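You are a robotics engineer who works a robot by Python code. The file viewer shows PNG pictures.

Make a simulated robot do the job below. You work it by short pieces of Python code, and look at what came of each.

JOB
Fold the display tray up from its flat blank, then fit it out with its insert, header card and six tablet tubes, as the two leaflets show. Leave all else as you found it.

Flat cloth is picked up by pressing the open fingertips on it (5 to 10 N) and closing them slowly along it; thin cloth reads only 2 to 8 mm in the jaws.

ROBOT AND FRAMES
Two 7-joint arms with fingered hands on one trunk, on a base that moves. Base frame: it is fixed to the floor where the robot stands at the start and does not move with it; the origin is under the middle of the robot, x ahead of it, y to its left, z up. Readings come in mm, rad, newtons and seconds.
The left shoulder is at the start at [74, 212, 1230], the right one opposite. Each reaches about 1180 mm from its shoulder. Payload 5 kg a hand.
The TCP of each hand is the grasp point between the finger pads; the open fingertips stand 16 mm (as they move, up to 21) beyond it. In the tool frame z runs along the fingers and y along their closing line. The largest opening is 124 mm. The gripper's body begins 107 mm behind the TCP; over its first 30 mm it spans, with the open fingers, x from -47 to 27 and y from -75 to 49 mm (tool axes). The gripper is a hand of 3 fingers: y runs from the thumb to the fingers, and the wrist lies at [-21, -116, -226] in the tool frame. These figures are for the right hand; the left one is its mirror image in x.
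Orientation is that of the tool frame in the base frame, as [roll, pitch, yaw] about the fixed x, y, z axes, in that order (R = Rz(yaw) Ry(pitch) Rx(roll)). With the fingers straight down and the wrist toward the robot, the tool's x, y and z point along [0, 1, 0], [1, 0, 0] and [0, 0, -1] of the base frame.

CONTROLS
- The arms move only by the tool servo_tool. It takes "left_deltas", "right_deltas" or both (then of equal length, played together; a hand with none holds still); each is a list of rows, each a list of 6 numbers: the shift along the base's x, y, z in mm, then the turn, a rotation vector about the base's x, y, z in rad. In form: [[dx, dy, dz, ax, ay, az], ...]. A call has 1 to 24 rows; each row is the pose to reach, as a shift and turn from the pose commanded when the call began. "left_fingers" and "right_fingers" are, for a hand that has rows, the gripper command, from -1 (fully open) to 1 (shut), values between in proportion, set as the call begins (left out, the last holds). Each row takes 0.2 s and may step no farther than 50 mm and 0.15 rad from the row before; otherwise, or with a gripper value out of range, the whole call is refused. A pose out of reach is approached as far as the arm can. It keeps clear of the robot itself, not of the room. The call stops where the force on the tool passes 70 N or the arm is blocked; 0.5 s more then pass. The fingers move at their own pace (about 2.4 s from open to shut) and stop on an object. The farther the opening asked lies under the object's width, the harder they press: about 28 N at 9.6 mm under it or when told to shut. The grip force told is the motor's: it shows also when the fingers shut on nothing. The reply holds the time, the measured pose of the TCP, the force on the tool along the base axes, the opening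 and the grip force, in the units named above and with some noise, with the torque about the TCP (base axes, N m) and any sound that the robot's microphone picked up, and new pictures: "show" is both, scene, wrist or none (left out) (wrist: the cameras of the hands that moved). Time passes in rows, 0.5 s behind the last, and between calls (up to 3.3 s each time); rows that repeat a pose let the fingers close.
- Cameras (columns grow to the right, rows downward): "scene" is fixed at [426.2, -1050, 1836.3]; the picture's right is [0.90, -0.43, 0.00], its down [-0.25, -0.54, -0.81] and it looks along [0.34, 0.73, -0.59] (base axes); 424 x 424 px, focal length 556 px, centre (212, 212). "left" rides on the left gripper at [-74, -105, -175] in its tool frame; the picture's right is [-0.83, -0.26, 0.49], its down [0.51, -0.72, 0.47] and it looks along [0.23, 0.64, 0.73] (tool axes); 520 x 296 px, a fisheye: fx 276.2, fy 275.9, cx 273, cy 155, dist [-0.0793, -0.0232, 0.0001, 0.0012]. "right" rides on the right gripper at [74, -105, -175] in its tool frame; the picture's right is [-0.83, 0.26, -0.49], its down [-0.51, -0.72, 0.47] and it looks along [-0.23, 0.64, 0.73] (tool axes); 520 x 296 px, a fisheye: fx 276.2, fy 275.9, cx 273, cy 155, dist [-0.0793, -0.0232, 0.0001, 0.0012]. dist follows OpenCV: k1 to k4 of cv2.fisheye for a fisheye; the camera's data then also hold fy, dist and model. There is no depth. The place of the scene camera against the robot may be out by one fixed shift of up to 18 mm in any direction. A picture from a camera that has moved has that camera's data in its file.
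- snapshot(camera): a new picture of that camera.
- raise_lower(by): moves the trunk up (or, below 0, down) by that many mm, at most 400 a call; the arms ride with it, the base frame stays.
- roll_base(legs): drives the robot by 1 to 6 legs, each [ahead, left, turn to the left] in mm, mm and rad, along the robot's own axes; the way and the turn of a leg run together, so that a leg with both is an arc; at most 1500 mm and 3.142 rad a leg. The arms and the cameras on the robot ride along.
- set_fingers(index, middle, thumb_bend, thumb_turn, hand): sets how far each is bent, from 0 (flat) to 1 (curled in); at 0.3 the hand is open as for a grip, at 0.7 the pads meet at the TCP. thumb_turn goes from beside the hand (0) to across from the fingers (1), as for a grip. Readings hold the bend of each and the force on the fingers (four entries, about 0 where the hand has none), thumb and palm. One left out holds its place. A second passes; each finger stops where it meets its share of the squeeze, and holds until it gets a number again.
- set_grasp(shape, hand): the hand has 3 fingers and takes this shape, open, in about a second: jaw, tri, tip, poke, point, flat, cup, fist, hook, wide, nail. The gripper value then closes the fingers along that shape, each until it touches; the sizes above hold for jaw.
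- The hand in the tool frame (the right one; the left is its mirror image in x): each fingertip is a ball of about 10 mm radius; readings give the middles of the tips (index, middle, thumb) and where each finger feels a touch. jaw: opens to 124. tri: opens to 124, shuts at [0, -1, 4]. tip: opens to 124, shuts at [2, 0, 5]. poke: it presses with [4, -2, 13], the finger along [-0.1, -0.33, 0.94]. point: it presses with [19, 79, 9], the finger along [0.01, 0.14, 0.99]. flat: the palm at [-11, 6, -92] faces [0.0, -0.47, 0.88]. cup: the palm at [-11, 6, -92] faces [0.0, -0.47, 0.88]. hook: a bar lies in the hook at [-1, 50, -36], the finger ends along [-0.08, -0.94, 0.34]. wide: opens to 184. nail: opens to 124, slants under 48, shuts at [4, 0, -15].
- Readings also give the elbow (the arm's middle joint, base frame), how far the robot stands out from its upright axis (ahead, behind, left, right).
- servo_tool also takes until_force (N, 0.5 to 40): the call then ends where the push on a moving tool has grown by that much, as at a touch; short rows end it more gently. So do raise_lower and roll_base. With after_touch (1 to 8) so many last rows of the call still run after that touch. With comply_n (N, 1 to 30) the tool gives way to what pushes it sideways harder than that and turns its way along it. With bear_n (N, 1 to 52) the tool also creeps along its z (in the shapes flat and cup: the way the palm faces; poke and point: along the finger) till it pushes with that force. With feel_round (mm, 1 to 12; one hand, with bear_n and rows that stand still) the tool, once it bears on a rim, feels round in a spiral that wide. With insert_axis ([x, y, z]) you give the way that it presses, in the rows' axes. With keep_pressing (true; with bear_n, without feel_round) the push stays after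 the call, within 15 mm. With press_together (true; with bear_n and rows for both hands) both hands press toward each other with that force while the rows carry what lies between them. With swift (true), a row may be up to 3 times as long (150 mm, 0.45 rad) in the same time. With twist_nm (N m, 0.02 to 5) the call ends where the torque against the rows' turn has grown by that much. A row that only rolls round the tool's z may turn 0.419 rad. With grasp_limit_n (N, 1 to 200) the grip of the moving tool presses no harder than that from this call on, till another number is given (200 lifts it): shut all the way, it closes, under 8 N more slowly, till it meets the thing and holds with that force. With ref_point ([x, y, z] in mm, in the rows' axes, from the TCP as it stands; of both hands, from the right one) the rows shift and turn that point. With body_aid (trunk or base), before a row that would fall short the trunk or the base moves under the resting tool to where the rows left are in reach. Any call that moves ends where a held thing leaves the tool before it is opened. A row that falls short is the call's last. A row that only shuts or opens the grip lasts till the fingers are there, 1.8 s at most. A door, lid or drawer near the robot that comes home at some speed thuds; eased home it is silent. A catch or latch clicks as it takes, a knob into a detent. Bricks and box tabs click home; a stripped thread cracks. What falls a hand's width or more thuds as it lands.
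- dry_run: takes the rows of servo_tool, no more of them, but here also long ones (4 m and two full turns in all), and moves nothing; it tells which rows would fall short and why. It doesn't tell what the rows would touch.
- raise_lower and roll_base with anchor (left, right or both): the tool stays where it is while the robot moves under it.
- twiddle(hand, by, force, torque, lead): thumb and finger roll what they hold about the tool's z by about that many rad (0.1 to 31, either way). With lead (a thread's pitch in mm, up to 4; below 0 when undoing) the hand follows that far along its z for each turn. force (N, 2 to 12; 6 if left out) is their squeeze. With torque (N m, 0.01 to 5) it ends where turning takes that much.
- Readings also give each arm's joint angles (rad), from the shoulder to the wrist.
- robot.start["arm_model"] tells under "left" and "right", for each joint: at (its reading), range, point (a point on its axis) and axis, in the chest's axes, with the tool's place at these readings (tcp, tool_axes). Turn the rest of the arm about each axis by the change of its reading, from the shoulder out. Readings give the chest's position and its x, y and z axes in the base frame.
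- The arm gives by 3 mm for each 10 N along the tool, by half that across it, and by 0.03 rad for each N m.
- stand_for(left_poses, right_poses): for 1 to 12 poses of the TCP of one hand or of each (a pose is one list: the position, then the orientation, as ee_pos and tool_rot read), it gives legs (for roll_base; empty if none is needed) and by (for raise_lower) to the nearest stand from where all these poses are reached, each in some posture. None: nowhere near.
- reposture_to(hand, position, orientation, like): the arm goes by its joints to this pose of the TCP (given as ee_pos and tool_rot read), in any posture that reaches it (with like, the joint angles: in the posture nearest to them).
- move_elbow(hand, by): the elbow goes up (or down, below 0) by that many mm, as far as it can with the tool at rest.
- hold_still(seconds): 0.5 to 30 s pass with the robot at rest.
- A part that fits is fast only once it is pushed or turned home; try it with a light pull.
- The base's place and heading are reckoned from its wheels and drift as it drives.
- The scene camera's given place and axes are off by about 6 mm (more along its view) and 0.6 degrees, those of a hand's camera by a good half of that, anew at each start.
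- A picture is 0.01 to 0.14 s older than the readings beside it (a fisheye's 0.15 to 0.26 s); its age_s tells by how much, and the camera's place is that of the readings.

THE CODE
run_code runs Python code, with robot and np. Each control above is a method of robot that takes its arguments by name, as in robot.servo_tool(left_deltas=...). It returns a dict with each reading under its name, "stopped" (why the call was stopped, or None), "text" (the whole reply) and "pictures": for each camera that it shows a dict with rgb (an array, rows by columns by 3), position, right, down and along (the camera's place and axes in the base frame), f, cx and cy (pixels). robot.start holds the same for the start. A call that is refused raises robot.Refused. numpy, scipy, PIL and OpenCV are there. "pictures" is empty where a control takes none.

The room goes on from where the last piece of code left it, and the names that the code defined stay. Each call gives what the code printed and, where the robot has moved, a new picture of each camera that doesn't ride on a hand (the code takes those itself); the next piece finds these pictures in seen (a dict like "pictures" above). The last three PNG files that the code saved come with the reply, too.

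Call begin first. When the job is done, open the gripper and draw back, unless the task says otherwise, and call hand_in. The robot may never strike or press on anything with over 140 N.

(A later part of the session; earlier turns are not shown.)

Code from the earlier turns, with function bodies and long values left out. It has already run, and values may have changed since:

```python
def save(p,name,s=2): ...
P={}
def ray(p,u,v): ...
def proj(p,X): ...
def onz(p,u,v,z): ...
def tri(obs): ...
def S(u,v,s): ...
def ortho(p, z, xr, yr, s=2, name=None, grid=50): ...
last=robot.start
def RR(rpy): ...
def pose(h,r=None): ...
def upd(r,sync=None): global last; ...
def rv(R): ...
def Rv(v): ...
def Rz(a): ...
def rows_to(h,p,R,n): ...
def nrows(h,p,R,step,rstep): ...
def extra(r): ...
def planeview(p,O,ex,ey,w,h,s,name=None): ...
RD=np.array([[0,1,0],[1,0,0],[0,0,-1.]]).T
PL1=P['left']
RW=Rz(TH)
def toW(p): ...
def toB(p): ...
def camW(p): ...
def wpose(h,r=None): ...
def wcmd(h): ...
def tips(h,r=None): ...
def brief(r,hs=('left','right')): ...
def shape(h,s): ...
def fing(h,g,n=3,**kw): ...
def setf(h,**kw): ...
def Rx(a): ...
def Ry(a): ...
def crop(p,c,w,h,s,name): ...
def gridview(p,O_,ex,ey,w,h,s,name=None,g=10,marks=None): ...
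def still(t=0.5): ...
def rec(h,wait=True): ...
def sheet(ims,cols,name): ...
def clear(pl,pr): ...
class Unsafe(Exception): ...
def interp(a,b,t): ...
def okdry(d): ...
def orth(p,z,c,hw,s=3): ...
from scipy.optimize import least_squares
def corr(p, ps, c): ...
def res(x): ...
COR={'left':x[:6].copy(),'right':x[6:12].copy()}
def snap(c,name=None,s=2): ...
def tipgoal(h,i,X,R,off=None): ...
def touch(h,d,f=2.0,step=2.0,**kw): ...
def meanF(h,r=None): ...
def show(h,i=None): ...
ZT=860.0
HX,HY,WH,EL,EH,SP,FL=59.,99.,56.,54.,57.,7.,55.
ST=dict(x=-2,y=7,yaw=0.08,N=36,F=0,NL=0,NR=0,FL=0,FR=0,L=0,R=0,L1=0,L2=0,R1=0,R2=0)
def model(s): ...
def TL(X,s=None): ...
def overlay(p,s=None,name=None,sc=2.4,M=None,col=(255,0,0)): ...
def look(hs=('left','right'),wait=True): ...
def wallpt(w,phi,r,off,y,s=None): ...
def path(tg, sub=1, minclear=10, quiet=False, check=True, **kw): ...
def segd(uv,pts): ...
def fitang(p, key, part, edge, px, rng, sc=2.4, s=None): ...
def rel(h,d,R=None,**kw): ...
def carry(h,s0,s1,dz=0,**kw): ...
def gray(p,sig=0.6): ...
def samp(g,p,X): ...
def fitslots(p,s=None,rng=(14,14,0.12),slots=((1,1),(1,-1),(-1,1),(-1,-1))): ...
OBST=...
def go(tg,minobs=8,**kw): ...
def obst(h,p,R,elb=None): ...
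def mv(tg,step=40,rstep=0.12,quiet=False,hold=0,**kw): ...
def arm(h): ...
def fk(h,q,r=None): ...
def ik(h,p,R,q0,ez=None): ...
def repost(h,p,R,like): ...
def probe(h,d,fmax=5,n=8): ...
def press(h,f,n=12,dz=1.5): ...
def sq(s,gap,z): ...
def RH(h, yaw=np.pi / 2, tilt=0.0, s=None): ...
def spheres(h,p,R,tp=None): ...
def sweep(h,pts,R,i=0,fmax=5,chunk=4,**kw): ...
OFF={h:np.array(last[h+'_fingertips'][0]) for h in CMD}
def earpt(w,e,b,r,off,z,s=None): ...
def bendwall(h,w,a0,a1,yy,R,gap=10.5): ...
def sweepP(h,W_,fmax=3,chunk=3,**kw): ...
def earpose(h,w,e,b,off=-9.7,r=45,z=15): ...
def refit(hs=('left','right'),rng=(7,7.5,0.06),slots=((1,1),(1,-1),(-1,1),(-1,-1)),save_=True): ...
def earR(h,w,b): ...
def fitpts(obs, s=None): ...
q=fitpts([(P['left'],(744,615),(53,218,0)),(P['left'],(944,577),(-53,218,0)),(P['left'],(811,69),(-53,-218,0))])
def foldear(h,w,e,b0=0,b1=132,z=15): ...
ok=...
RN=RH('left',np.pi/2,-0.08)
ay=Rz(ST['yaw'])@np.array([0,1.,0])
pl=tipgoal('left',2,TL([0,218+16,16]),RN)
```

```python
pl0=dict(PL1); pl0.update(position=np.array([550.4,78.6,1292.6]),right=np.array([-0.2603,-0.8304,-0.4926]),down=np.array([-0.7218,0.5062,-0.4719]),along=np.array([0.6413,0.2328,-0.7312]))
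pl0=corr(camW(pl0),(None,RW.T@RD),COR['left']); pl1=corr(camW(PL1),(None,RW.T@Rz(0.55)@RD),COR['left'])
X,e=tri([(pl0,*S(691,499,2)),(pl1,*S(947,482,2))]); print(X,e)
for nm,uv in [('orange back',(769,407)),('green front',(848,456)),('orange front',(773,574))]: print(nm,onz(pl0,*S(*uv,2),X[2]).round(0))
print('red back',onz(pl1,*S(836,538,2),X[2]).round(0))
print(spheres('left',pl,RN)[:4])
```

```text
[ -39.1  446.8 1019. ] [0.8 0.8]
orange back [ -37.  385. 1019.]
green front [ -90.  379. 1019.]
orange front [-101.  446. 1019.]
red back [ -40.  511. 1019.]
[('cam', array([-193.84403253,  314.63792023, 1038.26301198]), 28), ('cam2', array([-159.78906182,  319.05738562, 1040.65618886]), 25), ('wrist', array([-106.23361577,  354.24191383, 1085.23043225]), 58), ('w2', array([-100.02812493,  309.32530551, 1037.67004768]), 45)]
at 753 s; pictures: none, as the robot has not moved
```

```python
OBST['tubes']=([-120,360,860],[-18,532,1020])
RN=RH('left',np.pi/2,-0.06); pl=tipgoal('left',2,TL([0,218+14,16]),RN)
go({'left':(pl+[0,0,25],RN)},step=8,quiet=True,minobs=3); arm('left')
r=go({'left':(pl,RN)},step=4,minobs=3,until_force=3); arm('left')
_g2=go
def go(tg,**kw):
    kw.setdefault('minobs',MINOBS); return _g2(tg,**kw)
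MINOBS=0
probe('left',[0,0,-1],4,10)
probe('left',-1.5*ay,6,12); print(last['left_fingertips'])
look()
```

```text
left [2.147, 1.103, -1.927, 1.922, 1.988, -0.703, -0.75] [-419.  636. 1233.] (25.77272606382894, 'w2', 'tubes')
t=756.4 stop=None
 l p=[-91.2, 218.3, 871.1] F=[-0.6, 0.9, 0.3] T=[0.0, -0.02, 0.01] w=54.5 g=0.0 ff=[0.1, 0.0, 0.1, 0.0, 0.0, 0.0] tips=[[-83.4, 181.7, 882.0], [-80.3, 229.6, 927.0], [-103.3, 254.4, 879.6]]
left [2.157, 1.093, -1.97, 1.915, 1.995, -0.665, -0.773] [-414.  633. 1228.] (10.115007716860745, 'wrist', 'tubes')
[-90.3, 218.0, 867.5] [[-82.8, 181.9, 879.2], [-79.8, 229.8, 924.2], [-102.8, 254.5, 876.8]] [0.1, 0.2, 0.3] [0.0, 0.0, 0.0, 0.0, 0.1, 0.0] None 
[-90.3, 218.0, 866.5] [[-82.5, 183.5, 879.0], [-79.5, 231.4, 924.1], [-102.4, 256.2, 876.6]] [-0.1, 0.2, -0.0] [0.1, 0.0, 0.1, 0.0, 0.1, 0.0] None 
[-90.3, 218.0, 865.5] [[-83.3, 181.0, 878.1], [-80.3, 229.0, 923.2], [-103.2, 253.8, 875.7]] [0.6, 0.2, -0.1] [0.0, 0.1, 0.0, 0.0, 0.1, 0.0] None 
[-90.3, 218.0, 864.5] [[-82.7, 183.0, 877.9], [-79.7, 230.9, 923.0], [-102.6, 255.8, 875.5]] [-0.3, 0.0, 0.0] [0.0, 0.0, 0.0, 0.1, 0.0, 0.0] None 
[-90.3, 218.0, 863.5] [[-82.3, 182.6, 876.5], [-79.2, 230.5, 921.5], [-102.1, 255.3, 874.1]] [0.2, -0.1, 0.3] [0.0, 0.0, 0.1, 0.0, 0.0, 0.0] None 
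[-90.3, 218.0, 862.5] [[-84.4, 182.3, 874.8], [-81.2, 230.2, 919.8], [-104.2, 255.1, 872.4]] [0.5, -0.0, 0.6] [0.0, 0.0, 0.0, 0.1, 0.3, 0.0] [None, None, [2.2, -33.0, 1.3]] 
[-90.3, 218.0, 861.5] [[-84.4, 181.3, 875.1], [-81.3, 229.2, 920.3], [-104.2, 254.1, 872.8]] [0.3, 0.6, 2.0] [0.0, 0.0, 0.1, 0.1, 2.8, 0.0] [None, None, [3.4, -33.5, 1.5]] 
[-90.3, 218.0, 860.5] [[-84.3, 181.5, 875.0], [-81.2, 229.2, 920.2], [-104.1, 254.3, 872.8]] [0.1, -0.1, 4.7] [0.0, 0.0, 0.0, 0.0, 4.3, 0.1] [None, None, [2.5, -33.0, 1.8]] 
[-89.9, 216.6, 860.5] [[-83.2, 180.0, 875.4], [-79.9, 227.7, 920.6], [-103.4, 254.3, 873.8]] [-0.0, 1.6, 4.7] [0.0, 0.0, 0.1, 0.0, 5.6, 0.1] [None, None, [2.7, -34.2, 1.5]] 
[-89.5, 215.1, 860.5] [[-82.8, 179.1, 875.0], [-79.5, 226.6, 920.4], [-102.8, 252.4, 872.8]] [-0.0, 2.1, 6.2] [0.0, 0.1, 0.1, 0.1, 6.2, 0.0] [None, None, [3.0, -32.8, 0.5]] 
[-89.1, 213.7, 860.5] [[-81.4, 177.9, 874.7], [-78.1, 225.6, 919.9], [-101.4, 251.2, 872.2]] [-0.5, 0.4, 5.4] [0.0, 0.1, 0.1, 0.1, 5.6, 0.0] [None, None, [2.8, -32.8, 2.4]] 
[-88.7, 212.2, 860.5] [[-80.8, 177.5, 874.5], [-77.5, 225.3, 919.7], [-101.2, 250.9, 872.4]] [-0.8, 1.7, 4.2] [0.0, 0.0, 0.1, 0.0, 4.1, 0.0] [None, None, [3.2, -33.0, 1.9]] 
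[-88.3, 210.8, 860.5] [[-81.3, 173.5, 874.7], [-78.0, 221.3, 919.9], [-101.8, 246.9, 872.6]] [-0.2, 1.5, 4.4] [0.0, 0.1, 0.0, 0.0, 4.9, 0.0] [None, None, [3.4, -33.1, 2.2]] 
[-87.9, 209.4, 860.5] [[-80.8, 174.4, 874.1], [-77.6, 222.1, 919.4], [-99.8, 247.8, 872.1]] [-1.8, 1.3, 5.9] [0.1, 0.0, 0.1, 0.0, 6.4, 0.0] [None, None, [3.6, -33.1, 1.9]] 
[-87.5, 207.9, 860.5] [[-80.2, 171.8, 874.1], [-77.0, 219.6, 919.3], [-99.7, 245.6, 872.5]] [-1.1, 1.5, 6.0] [0.1, 0.0, 0.0, 0.1, 6.0, 0.0] [None, None, [4.6, -33.3, 2.4]] 
[-87.1, 206.5, 860.5] [[-80.5, 171.1, 875.1], [-77.3, 218.8, 920.3], [-100.0, 244.9, 873.5]] [0.3, 1.6, 5.5] [0.1, 0.1, 0.1, 0.0, 6.0, 0.1] [None, None, [4.1, -33.4, 1.5]] 
[-86.7, 205.0, 860.5] [[-80.2, 170.3, 874.5], [-77.0, 217.9, 919.9], [-100.4, 245.1, 872.9]] [-0.1, 4.4, 5.7] [0.1, 0.1, 0.0, 0.0, 8.0, 0.0] [None, None, [2.6, -34.2, 1.5]] 
[-86.3, 203.6, 860.5] [[-79.0, 169.4, 874.9], [-75.7, 217.0, 920.3], [-99.1, 244.2, 873.4]] [-1.3, 6.6, 7.6] [0.1, 0.0, 0.0, 0.0, 11.8, 0.1] [None, None, [1.9, -33.8, 2.2]] 
[[-2.4, 38.0, -8.6], [13.5, -4.5, -56.3], [-1.6, -39.4, -11.1]]
at 776 s; pictures: scene, left.png, right.png
```

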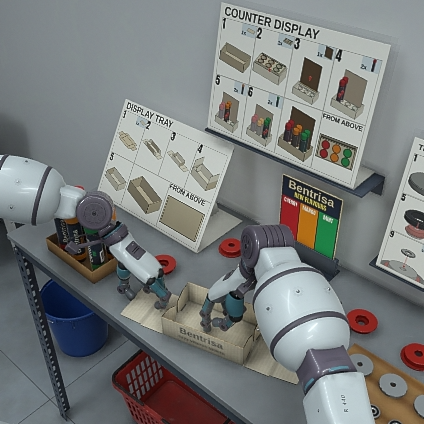

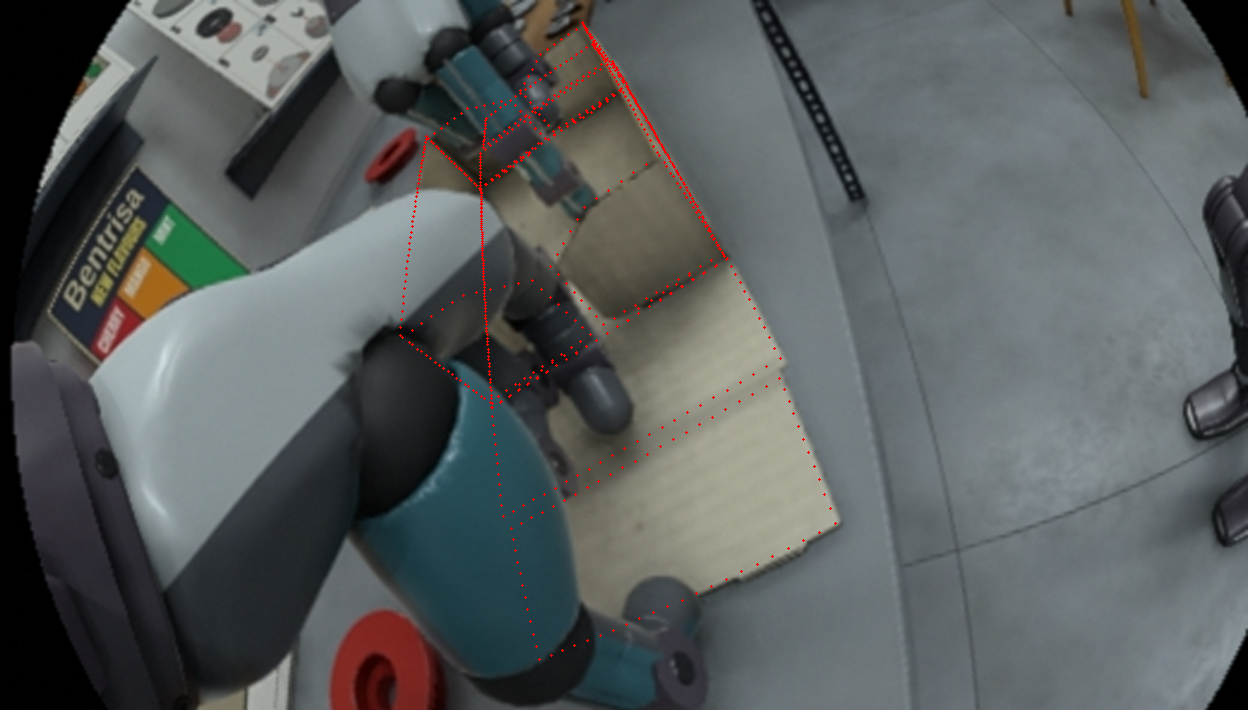

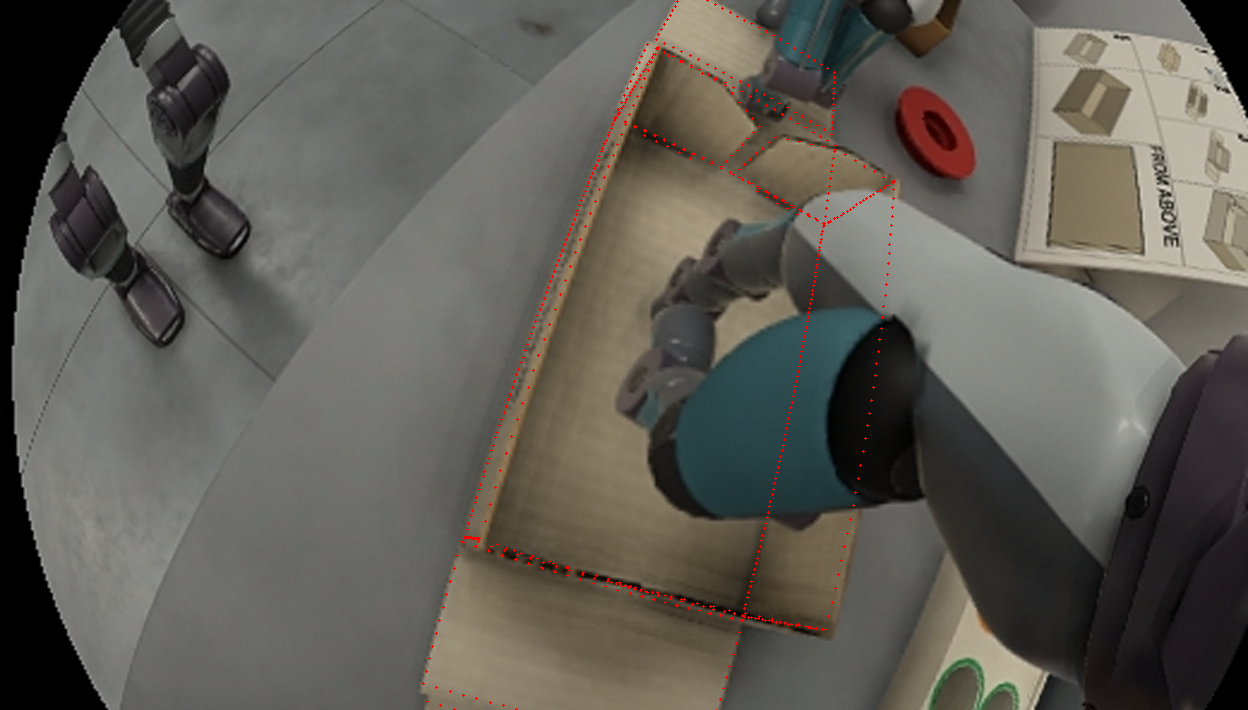

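```python
probe('left',-1.0*ay,9,3); print(last['left_fingertips']); brief(last,['right'])
p=snap('left'); crop(p,proj(p,tips('left')[2]),90,70,10,'a.png')
```

```text
[-86.1, 202.6, 860.5] [[-79.0, 169.9, 874.6], [-75.8, 217.5, 920.0], [-97.8, 243.9, 873.1]] [-0.9, 9.0, 5.8] [0.0, 0.1, 0.1, 0.0, 12.9, 0.0] [None, None, [1.0, -34.1, 1.3]] 
[-85.8, 201.6, 860.5] [[-79.0, 169.1, 874.9], [-75.6, 216.6, 920.4], [-97.8, 244.1, 873.4]] [-0.6, 11.3, 6.9] [0.1, 0.1, 0.0, 0.1, 15.8, 0.1] [None, None, [0.7, -35.5, 2.1]] 
[[-2.4, 38.0, -8.6], [13.5, -4.5, -56.3], [-0.4, -39.3, -11.0]]
t=778.9 stop=None
 r p=[-27.4, -34.3, 896.2] F=[2.2, -3.1, 19.7] T=[1.4, 0.38, -0.04] w=0.2 g=0.0 ff=[19.9, 0.1, 0.0, 0.1, 0.0, 0.1] tips=[[-53.6, 37.4, 873.1], [-15.0, -19.2, 965.6], [-55.4, 8.6, 916.4]]
at 779 s; pictures: scene, a.png
```

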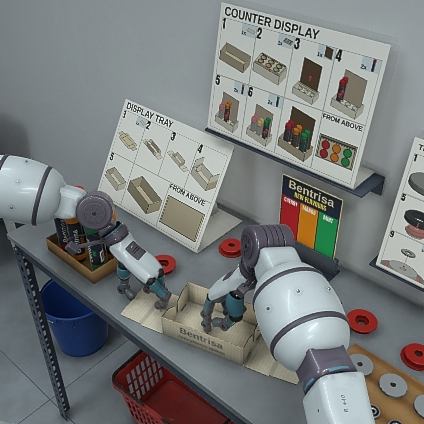

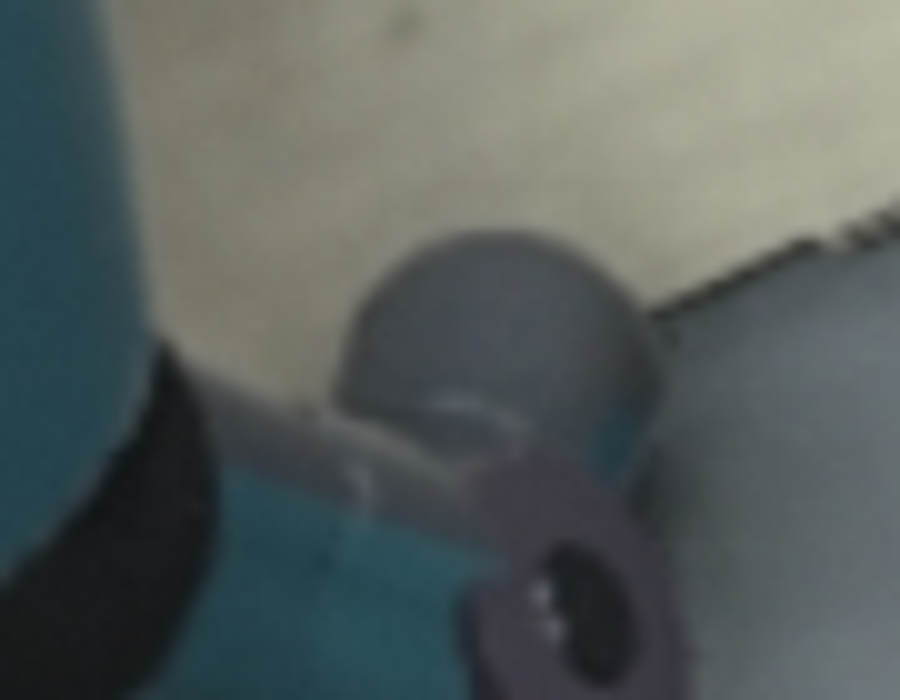

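```python
def edgeuv(E,rel_):
    r=np.radians; return np.array([EH*np.cos(r(E))+SP*np.cos(r(E+rel_/2))+FL*np.cos(r(E+rel_)),EH*np.sin(r(E))+SP*np.sin(r(E+rel_/2))+FL*np.sin(r(E+rel_))])
def liftflap(h,p0,R0,out,steps,fi=4):
    for E,rl,relax in steps:
        d=edgeuv(E,rl)-edgeuv(0,0)
        go({h:(p0+out*(d[0]+relax)+[0,0,d[1]+2.5],R0)},quiet=True,step=4,check=False); print(E,rl,end=' '); show(h,2 if fi==4 else 1)
        if last[h+'_finger forces'][fi]<0.25: print('lost?'); return False
    return True
p0,R0=wcmd('left')
ok=liftflap('left',p0,R0,ay,[(0,0,1),(0,6,1.5),(0,13,2),(0,21,2),(0,30,2),(0,40,2),(0,50,2),(0,58,2)])
ST.update(L1=29,L2=29); look()
```

```text
0 0 [-86.1 202.6 863. ] [-98.1, 244.4, 873.3] [-0.3 10.8  3.1] [0.0, 0.0, 0.0, 0.1, 13.0, 0.0] [None, None, [1.5, -34.9, 1.7]] 
0 6 [-86.1 202.8 869.1] [-99.2, 243.6, 876.7] [-1.1  9.7  0.3] [0.0, 0.0, 0.0, 0.0, 9.8, 0.0] [None, None, [0.4, -34.9, 1.2]] 
0 13 [-85.9 202.2 876.1] [-98.6, 241.4, 885.5] [-1.8  7.8  1.3] [0.1, 0.0, 0.1, 0.0, 13.9, 0.0] [None, None, [-4.4, -31.2, -2.1]] 
0 21 [-85.3 199.9 883.9] [-98.8, 238.1, 892.1] [-1.9  5.3  2.2] [0.0, 0.0, 0.0, 0.0, 10.0, 0.0] [None, None, [-5.0, -33.6, 0.2]] 
0 30 [-84.3 196.2 892.3] [-98.1, 232.3, 902.4] [-2.8  3.6  1.8] [0.1, 0.0, 0.1, 0.1, 8.5, 0.0] [None, None, [-2.9, -32.6, -0.2]] 
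0 40 [-82.8 190.8 900.7] [-97.7, 228.2, 910.4] [-2.1  1.3  1.1] [0.0, 0.1, 0.0, 0.0, 4.2, 0.1] [None, None, [2.3, -32.1, -0.4]] 
0 50 [-80.9 184.  908.1] [-94.5, 220.6, 917.7] [-1.3  1.7  0.9] [0.0, 0.0, 0.1, 0.0, 3.1, 0.0] [None, None, [2.1, -33.2, 0.0]] 
0 58 [-79.2 177.8 913. ] [-93.0, 215.6, 922.9] [-0.1  1.7  1.7] [0.0, 0.1, 0.0, 0.0, 2.8, 0.0] [None, None, [1.6, -33.2, 0.3]]
at 787 s; pictures: scene, left.png, right.png
```

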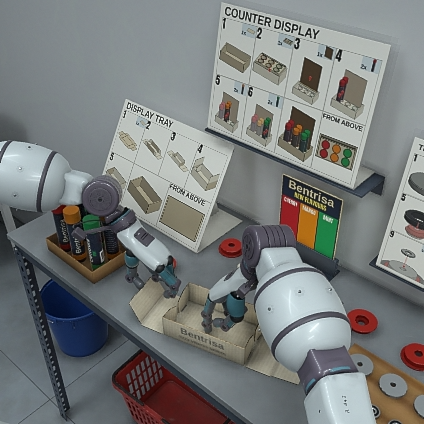

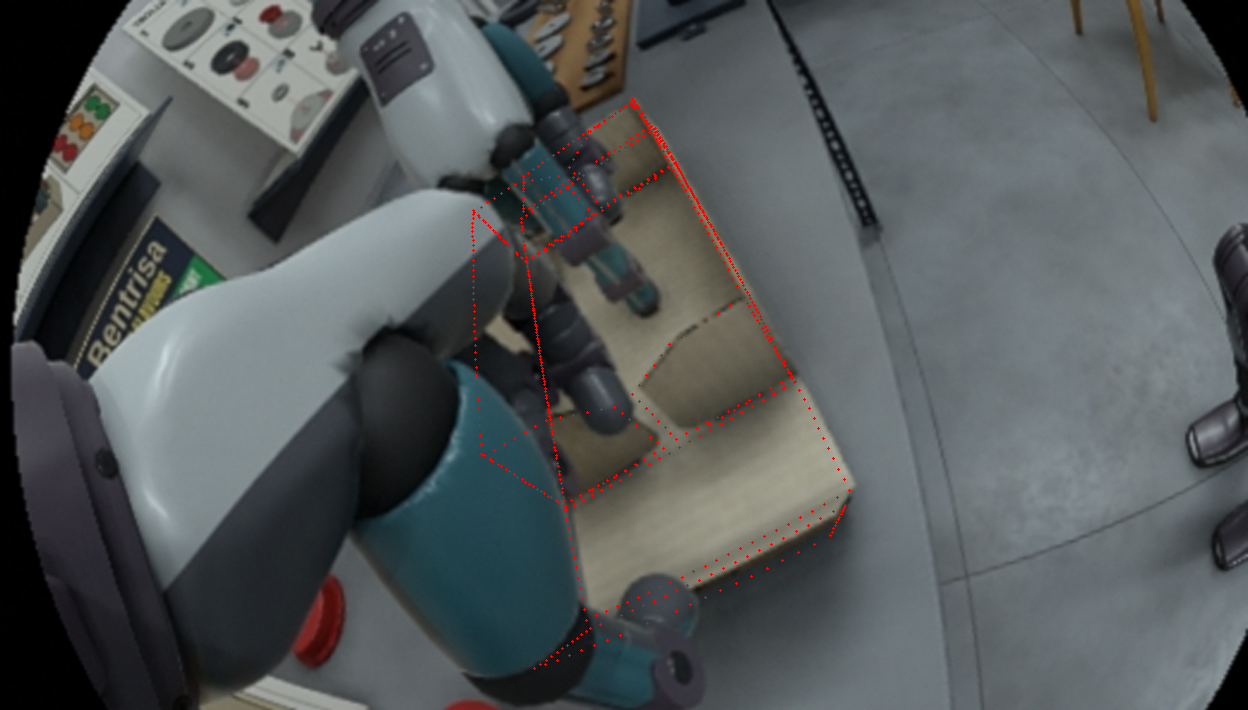

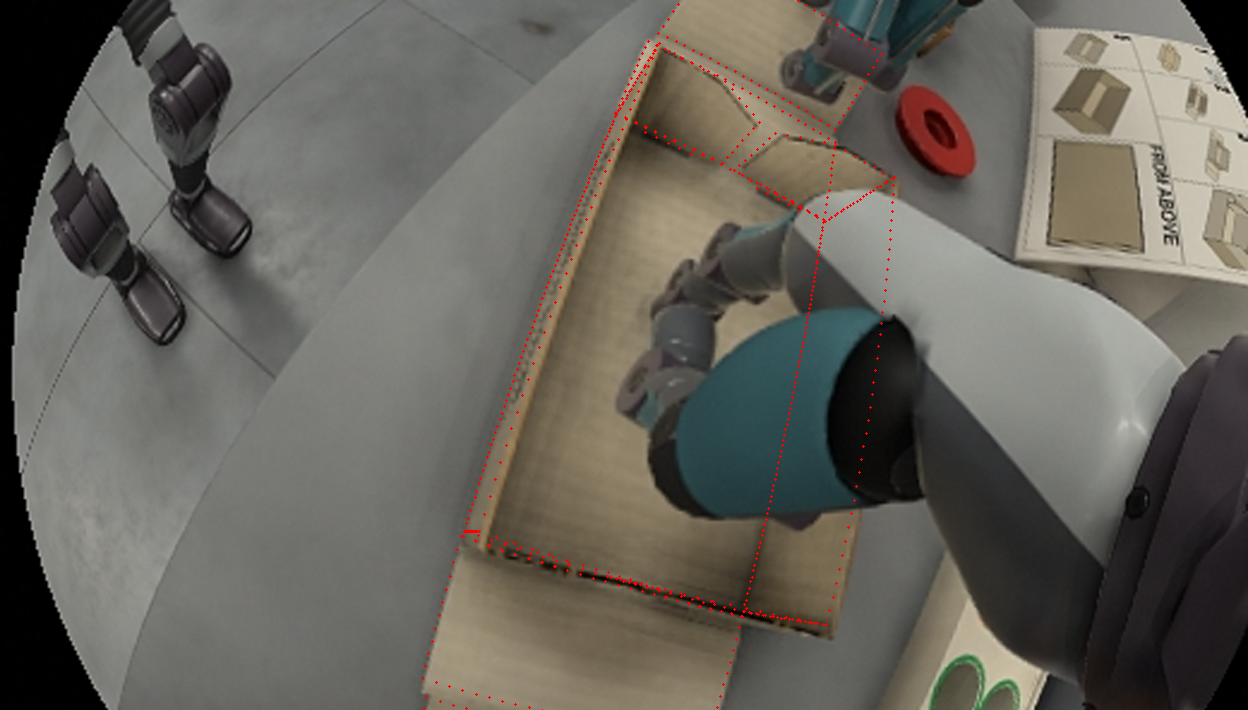

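```python
steps=[]
for E in [5,10,15,20,25,30,35]:
    d=edgeuv(E,60)-edgeuv(0,0); c=clear((p0+ay*(d[0]+2)+[0,0,d[1]+2.5],R0),wcmd('right')); print(E,c)
    if c[0]>16: steps.append((E,60,2))
ok=liftflap('left',p0,R0,ay,steps)
ST.update(L=steps[-1][0],L1=30,L2=30); still(); overlay(snap('right'),name='a.png')
rel('left',ay*10+[0,0,10],step=3,quiet=True); rel('left',ay*40+[0,0,30],step=10,quiet=True)
ST.update(L=12,L1=15,L2=15); look()
```

```text
5 (np.float64(59.76327528729766), 'mid0', 'mcp1')
10 (np.float64(56.04030194123209), 'mid0', 'mcp1')
15 (np.float64(52.375257586739735), 'mid0', 'mcp1')
20 (np.float64(48.80579121578262), 'mid0', 'mcp1')
25 (np.float64(45.37413937389816), 'mid0', 'mcp1')
30 (np.float64(39.505706475637524), 'tip0', 'mcp1')
35 (np.float64(31.97494973062041), 'tip0', 'mcp1')
5 60 [-77.5 171.5 921.8] [-90.4, 208.8, 931.6] [-0.1  1.2  0.5] [0.0, 0.0, 0.0, 0.1, 1.8, 0.1] [None, None, [1.7, -33.9, 0.9]] 
10 60 [-76.  166.3 929. ] [-87.4, 204.2, 938.8] [-0.8  1.1  0.2] [0.0, 0.0, 0.0, 0.1, 0.8, 0.1] [None, None, [3.2, -32.7, 1.1]] 
15 60 [-74.4 160.4 935.8] [-85.6, 197.4, 945.2] [-0.2  0.2 -1. ] [0.0, 0.0, 0.0, 0.1, 0.8, 0.0] [None, None, [2.9, -33.7, 0.2]] 
20 60 [-72.6 154.  942. ] [-85.3, 190.6, 950.7] [ 0.7 -0.2 -0.2] [0.1, 0.0, 0.0, 0.0, 0.5, 0.1] [None, None, [4.2, -33.7, 1.0]] 
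25 60 [-70.7 147.2 947.6] [-81.9, 184.5, 957.0] [-0.5 -0.5  0. ] [0.0, 0.1, 0.1, 0.0, 0.0, 0.0] None 
lost?
at 797 s; pictures: scene, a.png, left.png, right.png
```

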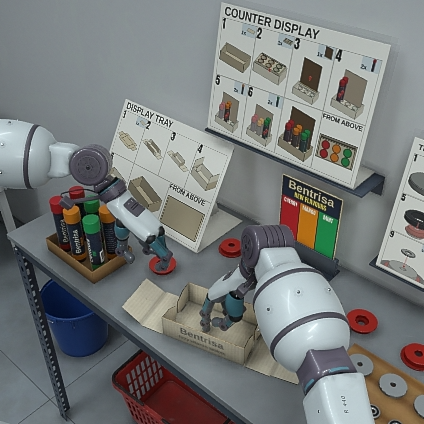

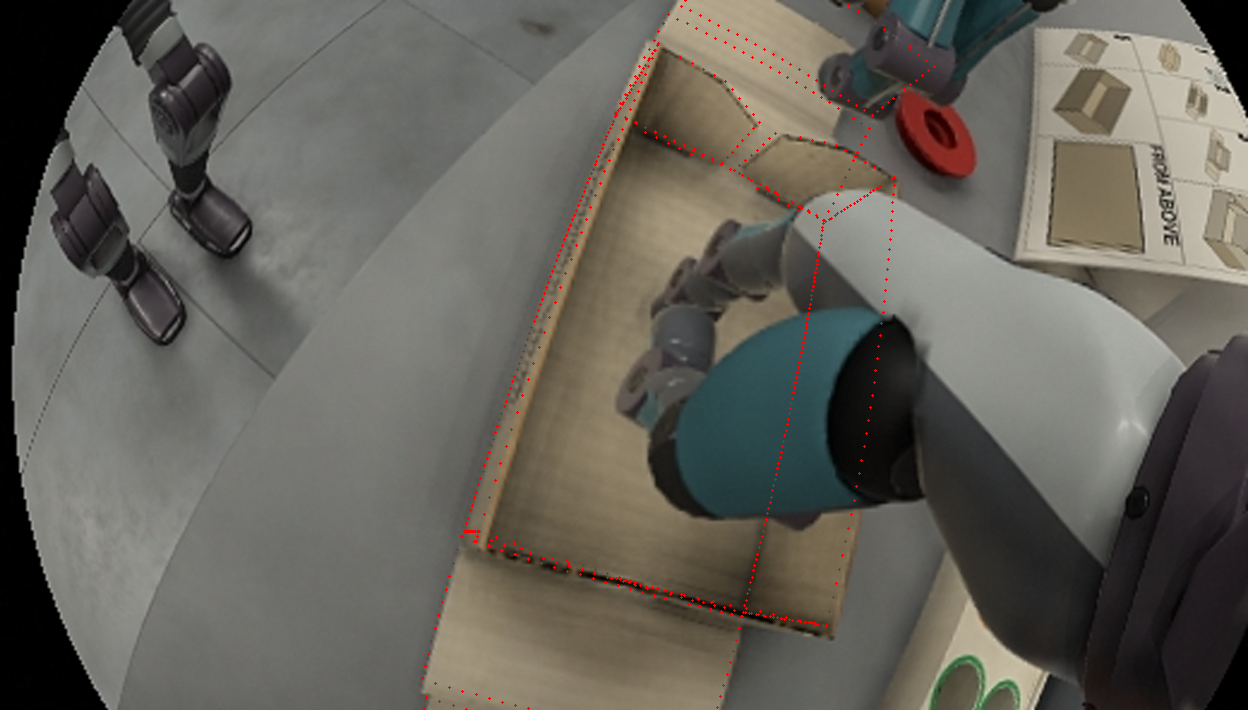

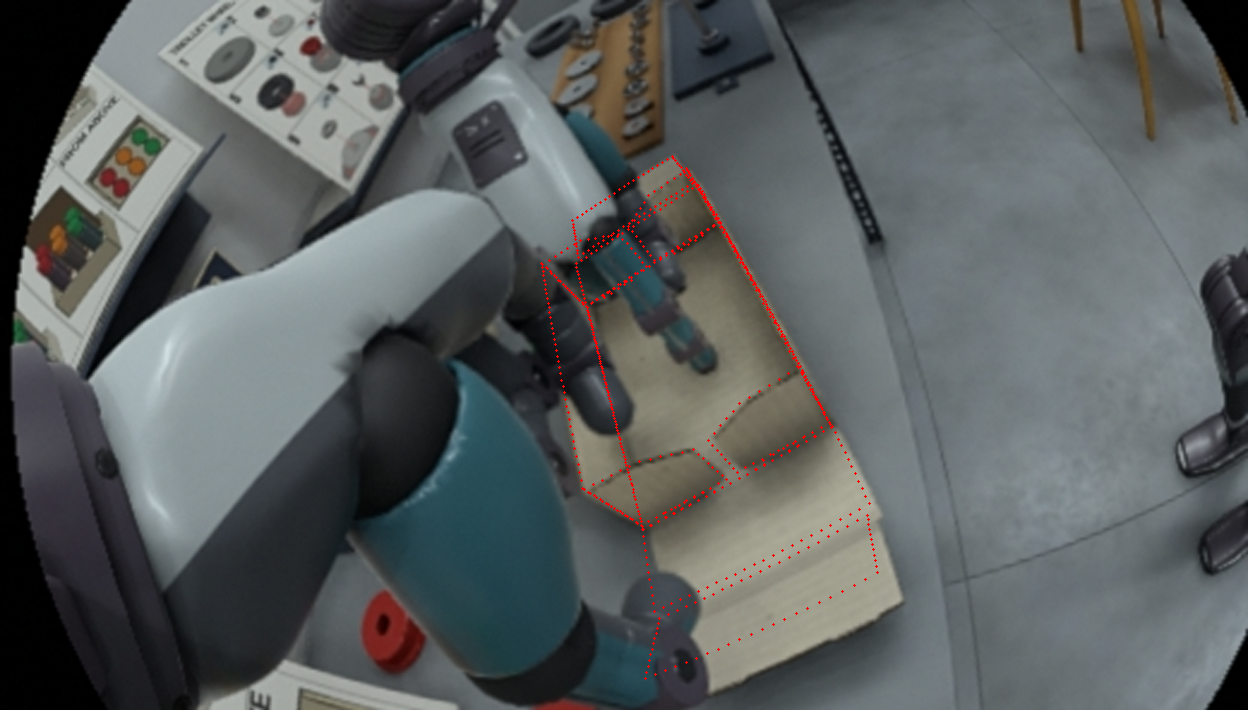

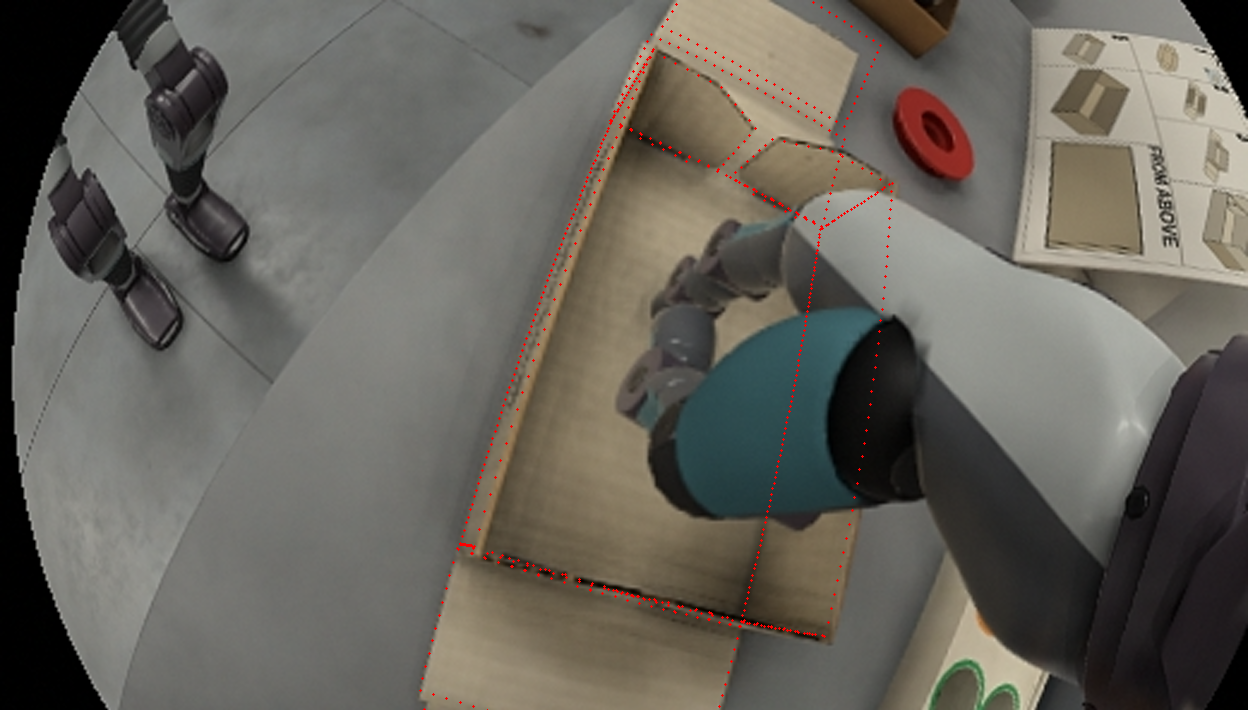

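```python
def fitend(e,obs):
    # obs: (cam,(u,v),part,idx)
    def f(q):
        s=dict(ST); s[e]=q[0]; s[e+'1']=s[e+'2']=q[1]/2; M=model(s)
        return np.ravel([proj(p,M[part][i])-np.array(S(*uv,2.4)) for p,uv,part,i in obs])
    o=least_squares(f,[ST[e]+1,ST[e+'1']*2]); print('fit',o.x.round(1),o.fun.round(1)); ST[e]=o.x[0]; ST[e+'1']=ST[e+'2']=o.x[1]/2
fitend('L',[(P['left'],(903,602),'Lf',2),(P['right'],(858,55),'Lf',1),(P['left'],(880,514),'L',2)])
print(edgeuv(ST['L'],2*ST['L1']))
def UZ(e,u,z,x=0): return TL([x,(HY+u)*(1 if e=='L' else -1),z])
def flappt(E,rl,r,off):
    R_=np.radians; a=R_(E+rl)
    h=np.array([EH*np.cos(R_(E))+SP*np.cos(R_(E+rl/2)),EH*np.sin(R_(E))+SP*np.sin(R_(E+rl/2))])
    return h+r*np.array([np.cos(a),np.sin(a)])+off*np.array([np.sin(a),-np.cos(a)])
RN=RH('left',np.pi/2,0.0)
def tp(h,i,X,R): return (tipgoal(h,i,X,R),R)
RN=RH('left',np.pi/2,-0.04)
go({'left':tp('left',2,UZ('L',132,70),RN)},quiet=True,step=15); arm('left')
go({'left':tp('left',2,UZ('L',132,15),RN)},quiet=True,step=7,until_force=3); arm('left')
pts=[(124,15),(116,15),(108,16)]+[tuple(flappt(E,rl,44,11)) for E,rl in [(6,30),(10,36),(14,42),(19,45),(24,47),(29,48),(34,49),(39,50),(44,50)]]
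print(np.round(pts))
ok=sweepP('left',[tp('left',2,UZ('L',*q),RN) for q in pts],fmax=3)
ST.update(L=44,L1=25,L2=25); look()
```

```text
fit [-0.3 29.2] [-2.8  1.  -0.6  0.9 -1.9  0.1]
[111.9108006   28.07661918]
left [2.215, 1.1, -1.939, 1.936, 1.997, -0.747, -0.709] [-416.  633. 1246.] (49.976430930419184, 'w2', 'tubes')
left [2.124, 1.077, -1.96, 1.901, 1.967, -0.675, -0.752] [-408.  628. 1230.] (11.863428577130307, 'wrist', 'tubes')
[[124.  15.]
 [116.  15.]
 [108.  16.]
 [105.  25.]
 [101.  37.]
 [ 95.  48.]
 [ 88.  58.]
 [ 82.  66.]
 [ 75.  74.]
 [ 67.  80.]
 [ 59.  86.]
 [ 51.  91.]]
    3 [0.2 0.1 0.2] [0.0, 0.1, 0.0, 0.0, 0.0, 0.1] None
    6 [-0.7  0.1 -1. ] [0.0, 0.0, 0.1, 0.0, 0.3, 0.0] None
    9 [-0.4 -0.2  0.3] [0.0, 0.1, 0.0, 0.1, 0.4, 0.0] [None, None, [-1.9, -28.9, -12.4]]
    12 [-0.7  1.5  0.3] [0.0, 0.1, 0.1, 0.0, 0.5, 0.0] [None, None, [-1.7, -28.0, -10.0]]
at 807 s; pictures: scene, left.png, right.png
```

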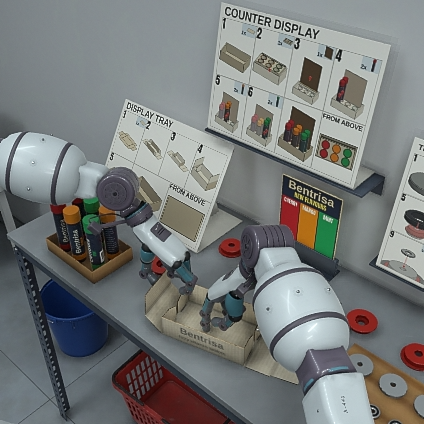

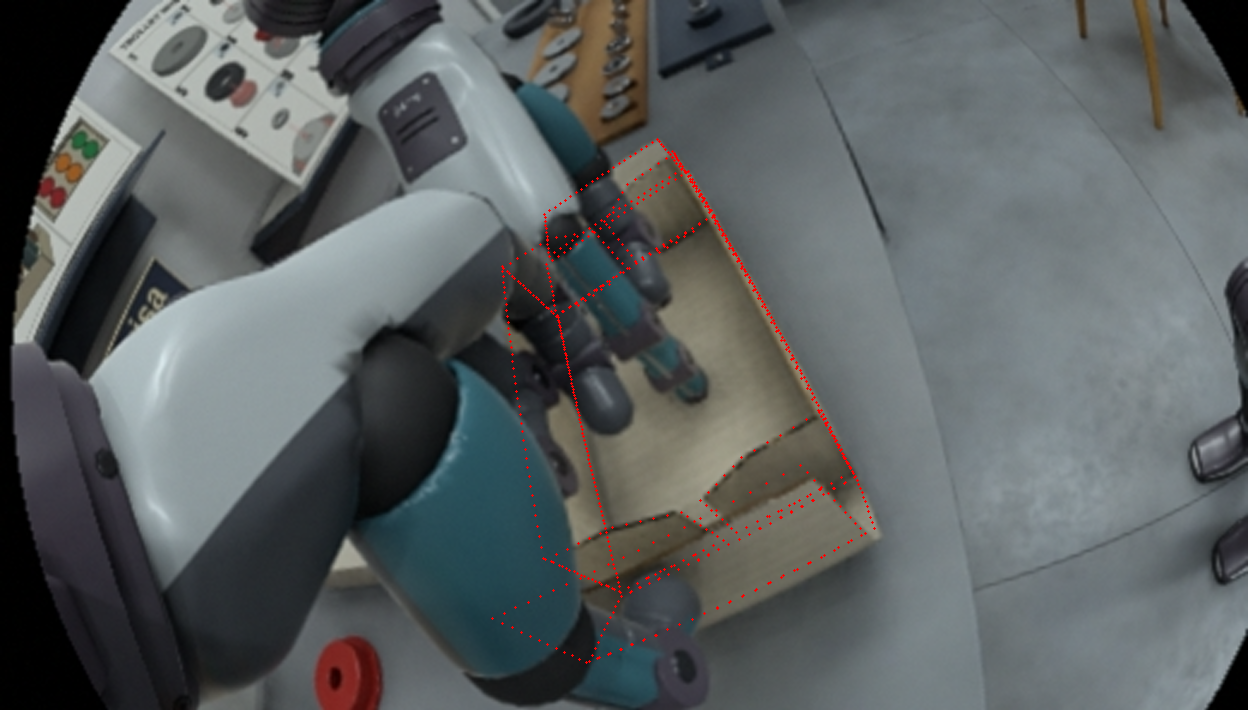

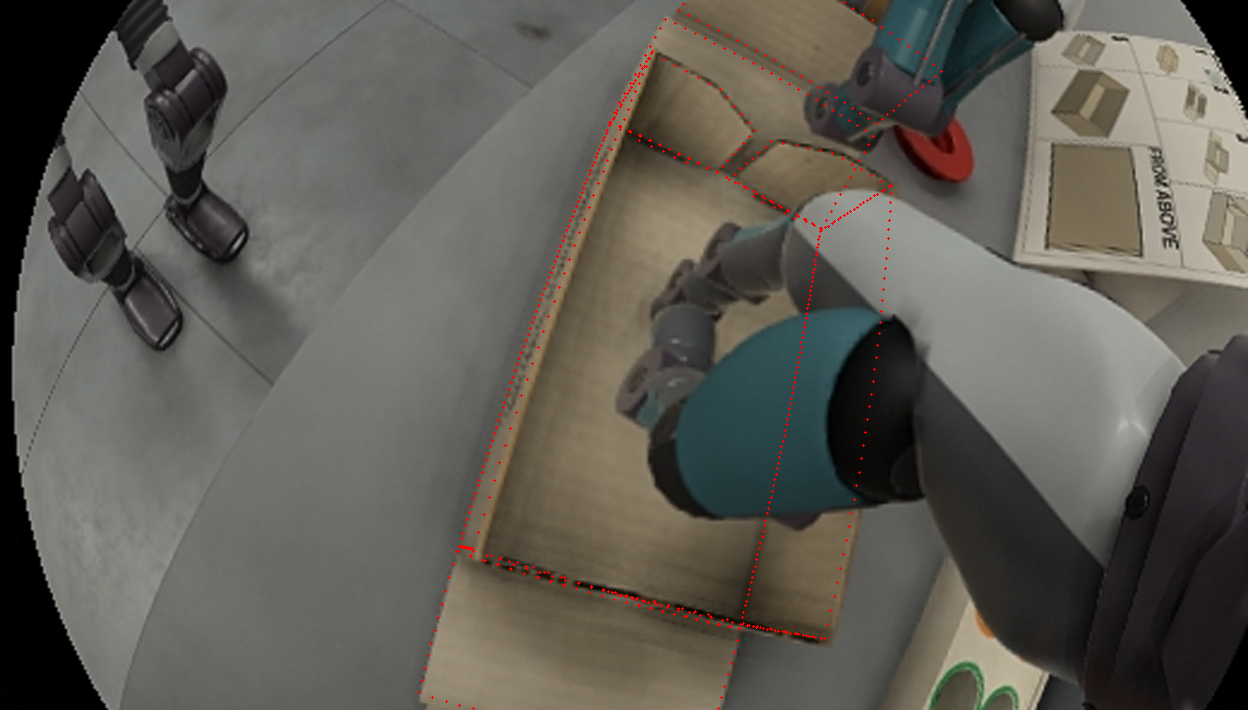

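```python
path({'left':[tp('left',2,UZ('L',*q),RN) for q in [(62,86),(74,80),(88,74),(102,68),(116,66),(126,72),(128,90)]]},quiet=True)
rel('left',[0,0,50],step=12,quiet=True)
shape('left','point')
rel('right',[0,0,16],step=4,quiet=True)
RRp=RH('right',1.45,0.25)
go({'right':(tipgoal('right',0,TL([-6,-18,18]),RRp,OFF['right']),RRp)},step=5,rstep=0.03,quiet=True); still()
press('right',14)
ST.update(L=22,L1=15,L2=15); look()
```

```text
[-11.3 -60.8 881.6] [[-43.1, 9.8, 871.5], [-42.2, -22.3, 912.2]] [ 1.  -5.2 13.6] [13.9, 0.1, 0.0, 0.1, 0.0, 0.1] [[15.4, 85.6, 6.3], None, None]
at 823 s; pictures: scene, left.png, right.png
```

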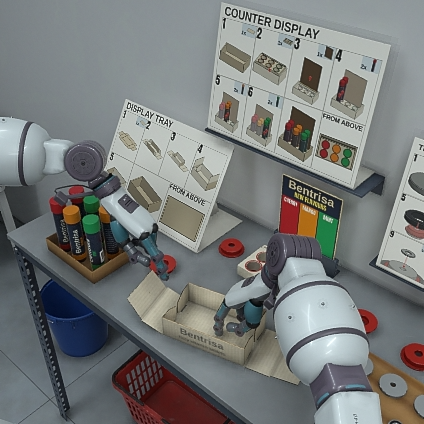

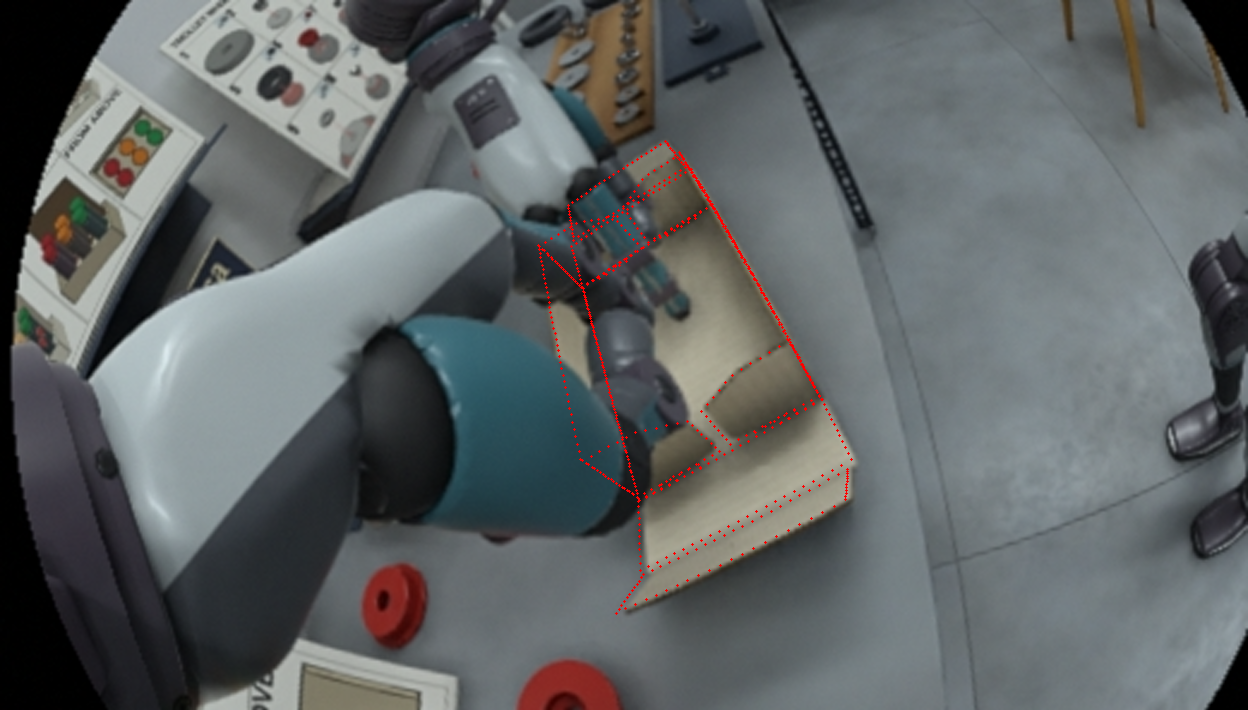

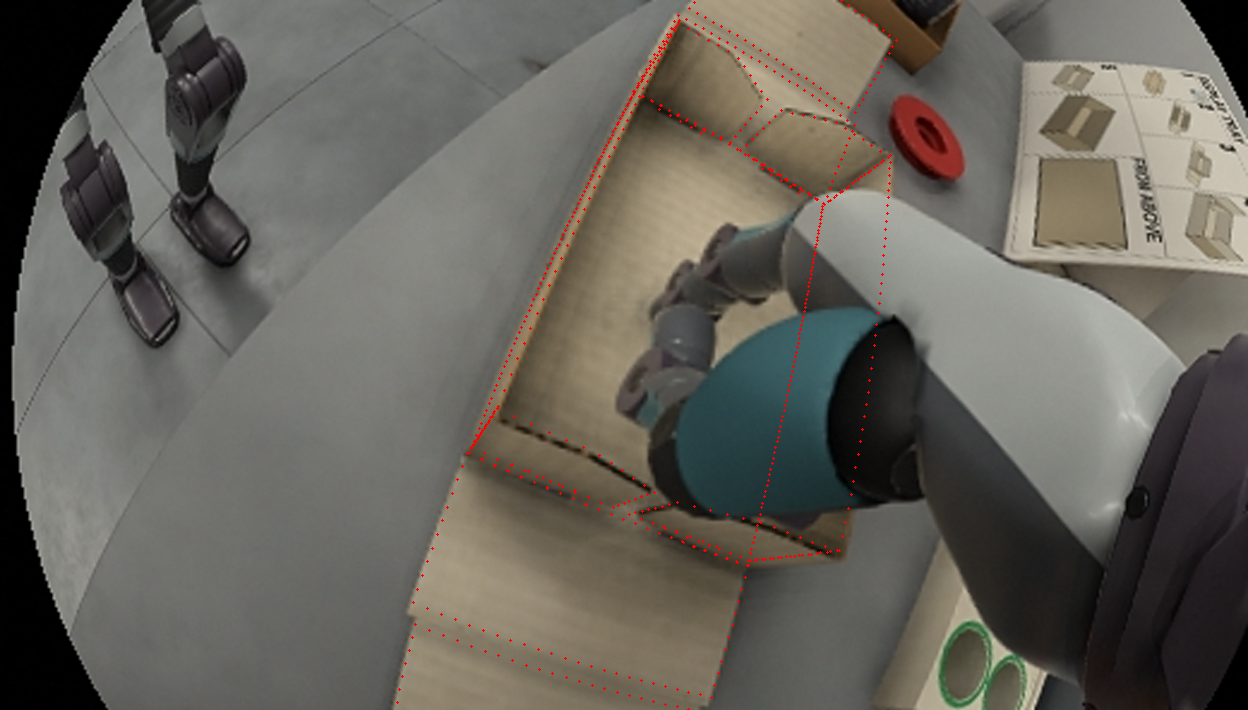

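```python
def endup(h,e,u0=112):
    R=RH(h,np.pi/2,0.15); T=lambda u,z:(tipgoal(h,0,UZ(e,u,z,-4),R,OFF[h]),R)
    go({h:T(u0,120)},quiet=True,step=15); r=go({h:T(u0,48)},quiet=True,step=9,until_force=3); arm(h)
    if r['stopped']: return False
    K=np.array([(u0,48),(92,55),(74,62),(57,62),(42,56),(30,49),(20,45),(13,45),(10,45)],float)
    pts=np.vstack([np.linspace(a,b,2,endpoint=False)[1:] for a,b in zip(K[:-1],K[1:])]); pts=np.array([q for pr_ in zip(pts,K[1:]) for q in pr_])
    return sweepP(h,[T(*q) for q in pts],fmax=4,chunk=2)
ok=endup('left','L'); ST.update(L=90,L1=15,L2=15); look()
```

```text
Traceback (most recent call last):
  File "code78", line 9, in <module>
    ok=endup('left','L'); ST.update(L=90,L1=15,L2=15); look()
  File "code78", line 4, in endup
    go({h:T(u0,120)},quiet=True,step=15); r=go({h:T(u0,48)},quiet=True,step=9,until_force=3); arm(h)
                                            ~~^^^^^^^^^^^^^^^^^^^^^^^^^^^^^^^^^^^^^^^^^^^^^^
  File "code72", line 8, in go
    kw.setdefault('minobs',MINOBS); return _g2(tg,**kw)
                                           ~~~^^^^^^^^^
  File "code32", line 13, in go
    if min(os_)[0]<min(minobs,os_[0][0]-1): raise Unsafe('obstacle %s %s'%(h,min(os_)))
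                                            ^^^^^^^^^^^^^^^^^^^^^^^^^^^^^^^^^^^^^^^^^^^
Unsafe: obstacle left (-8.696010539537724, 'th', 'tubes')
at 825 s; pictures: scene
```

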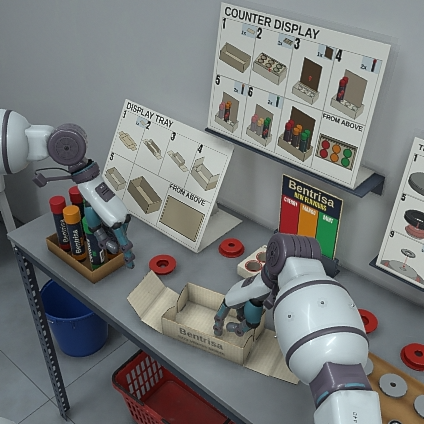

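```python
MINOBS=8
def endup(h,e,u0=108):
    def T(u,z):
        R=RH(h,np.pi/2,float(np.interp(u,[40,u0],[0.15,0.36]))); return (tipgoal(h,0,UZ(e,u,z,-4),R,OFF[h]),R)
    K=np.array([(u0,54),(92,64),(74,74),(57,70),(42,60),(30,50),(20,45),(13,45),(10,45)],float)
    print([round(obst(h,*T(*k))[0]) for k in K])
    go({h:T(u0,120)},quiet=True,step=15); r=go({h:T(u0,54)},quiet=True,step=9,until_force=3); arm(h)
    if r['stopped']: return False
    pts=np.array([q for a,b in zip(K[:-1],K[1:]) for q in ((a+b)/2,b)])
    return sweepP(h,[T(*q) for q in pts],fmax=4,chunk=2)
ok=endup('left','L'); ST.update(L=90,L1=15,L2=15); look()
```

```text
[20, 31, 43, 51, 59, 70, 75, 80, 82]
left [2.285, 1.066, -1.96, 1.906, 1.768, -1.114, -0.532] [-408.  630. 1284.] (19.814730899626937, 'th', 'tubes')
    2 [-0.6  0.8  0.3] [0.6, 0.0, 0.0, 0.0, 0.0, 0.0] [[-18.2, 85.0, -14.9], None, None]
    4 [-1.3  0.7  1.4] [0.8, 0.0, 0.0, 0.0, 0.0, 0.0] [[-18.5, 85.6, -15.8], None, None]
    6 [-0.3  1.1  0.4] [0.8, 0.0, 0.0, 0.0, 0.1, 0.0] [[-13.5, 86.4, -3.8], None, None]
    8 [-0.   1.5  0.8] [0.9, 0.1, 0.1, 0.0, 0.1, 0.0] [[-14.8, 87.6, -3.0], None, None]
    10 [-0.   0.8  0.1] [0.9, 0.0, 0.0, 0.1, 0.1, 0.0] [[-16.0, 86.9, -6.1], None, None]
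    12 [ 0.2  0.9 -0.4] [0.5, 0.1, 0.0, 0.0, 0.1, 0.1] [[-18.9, 86.1, -18.4], None, None]
    14 [-0.3  0.1  0.1] [0.8, 0.1, 0.0, 0.1, 0.0, 0.0] [[-18.8, 85.1, -12.7], None, None]
    16 [ 0.1  0.7 -0.2] [0.8, 0.1, 0.1, 0.0, 0.0, 0.1] [[-15.4, 87.1, -6.2], None, None]
at 838 s; pictures: scene, left.png, right.png
```

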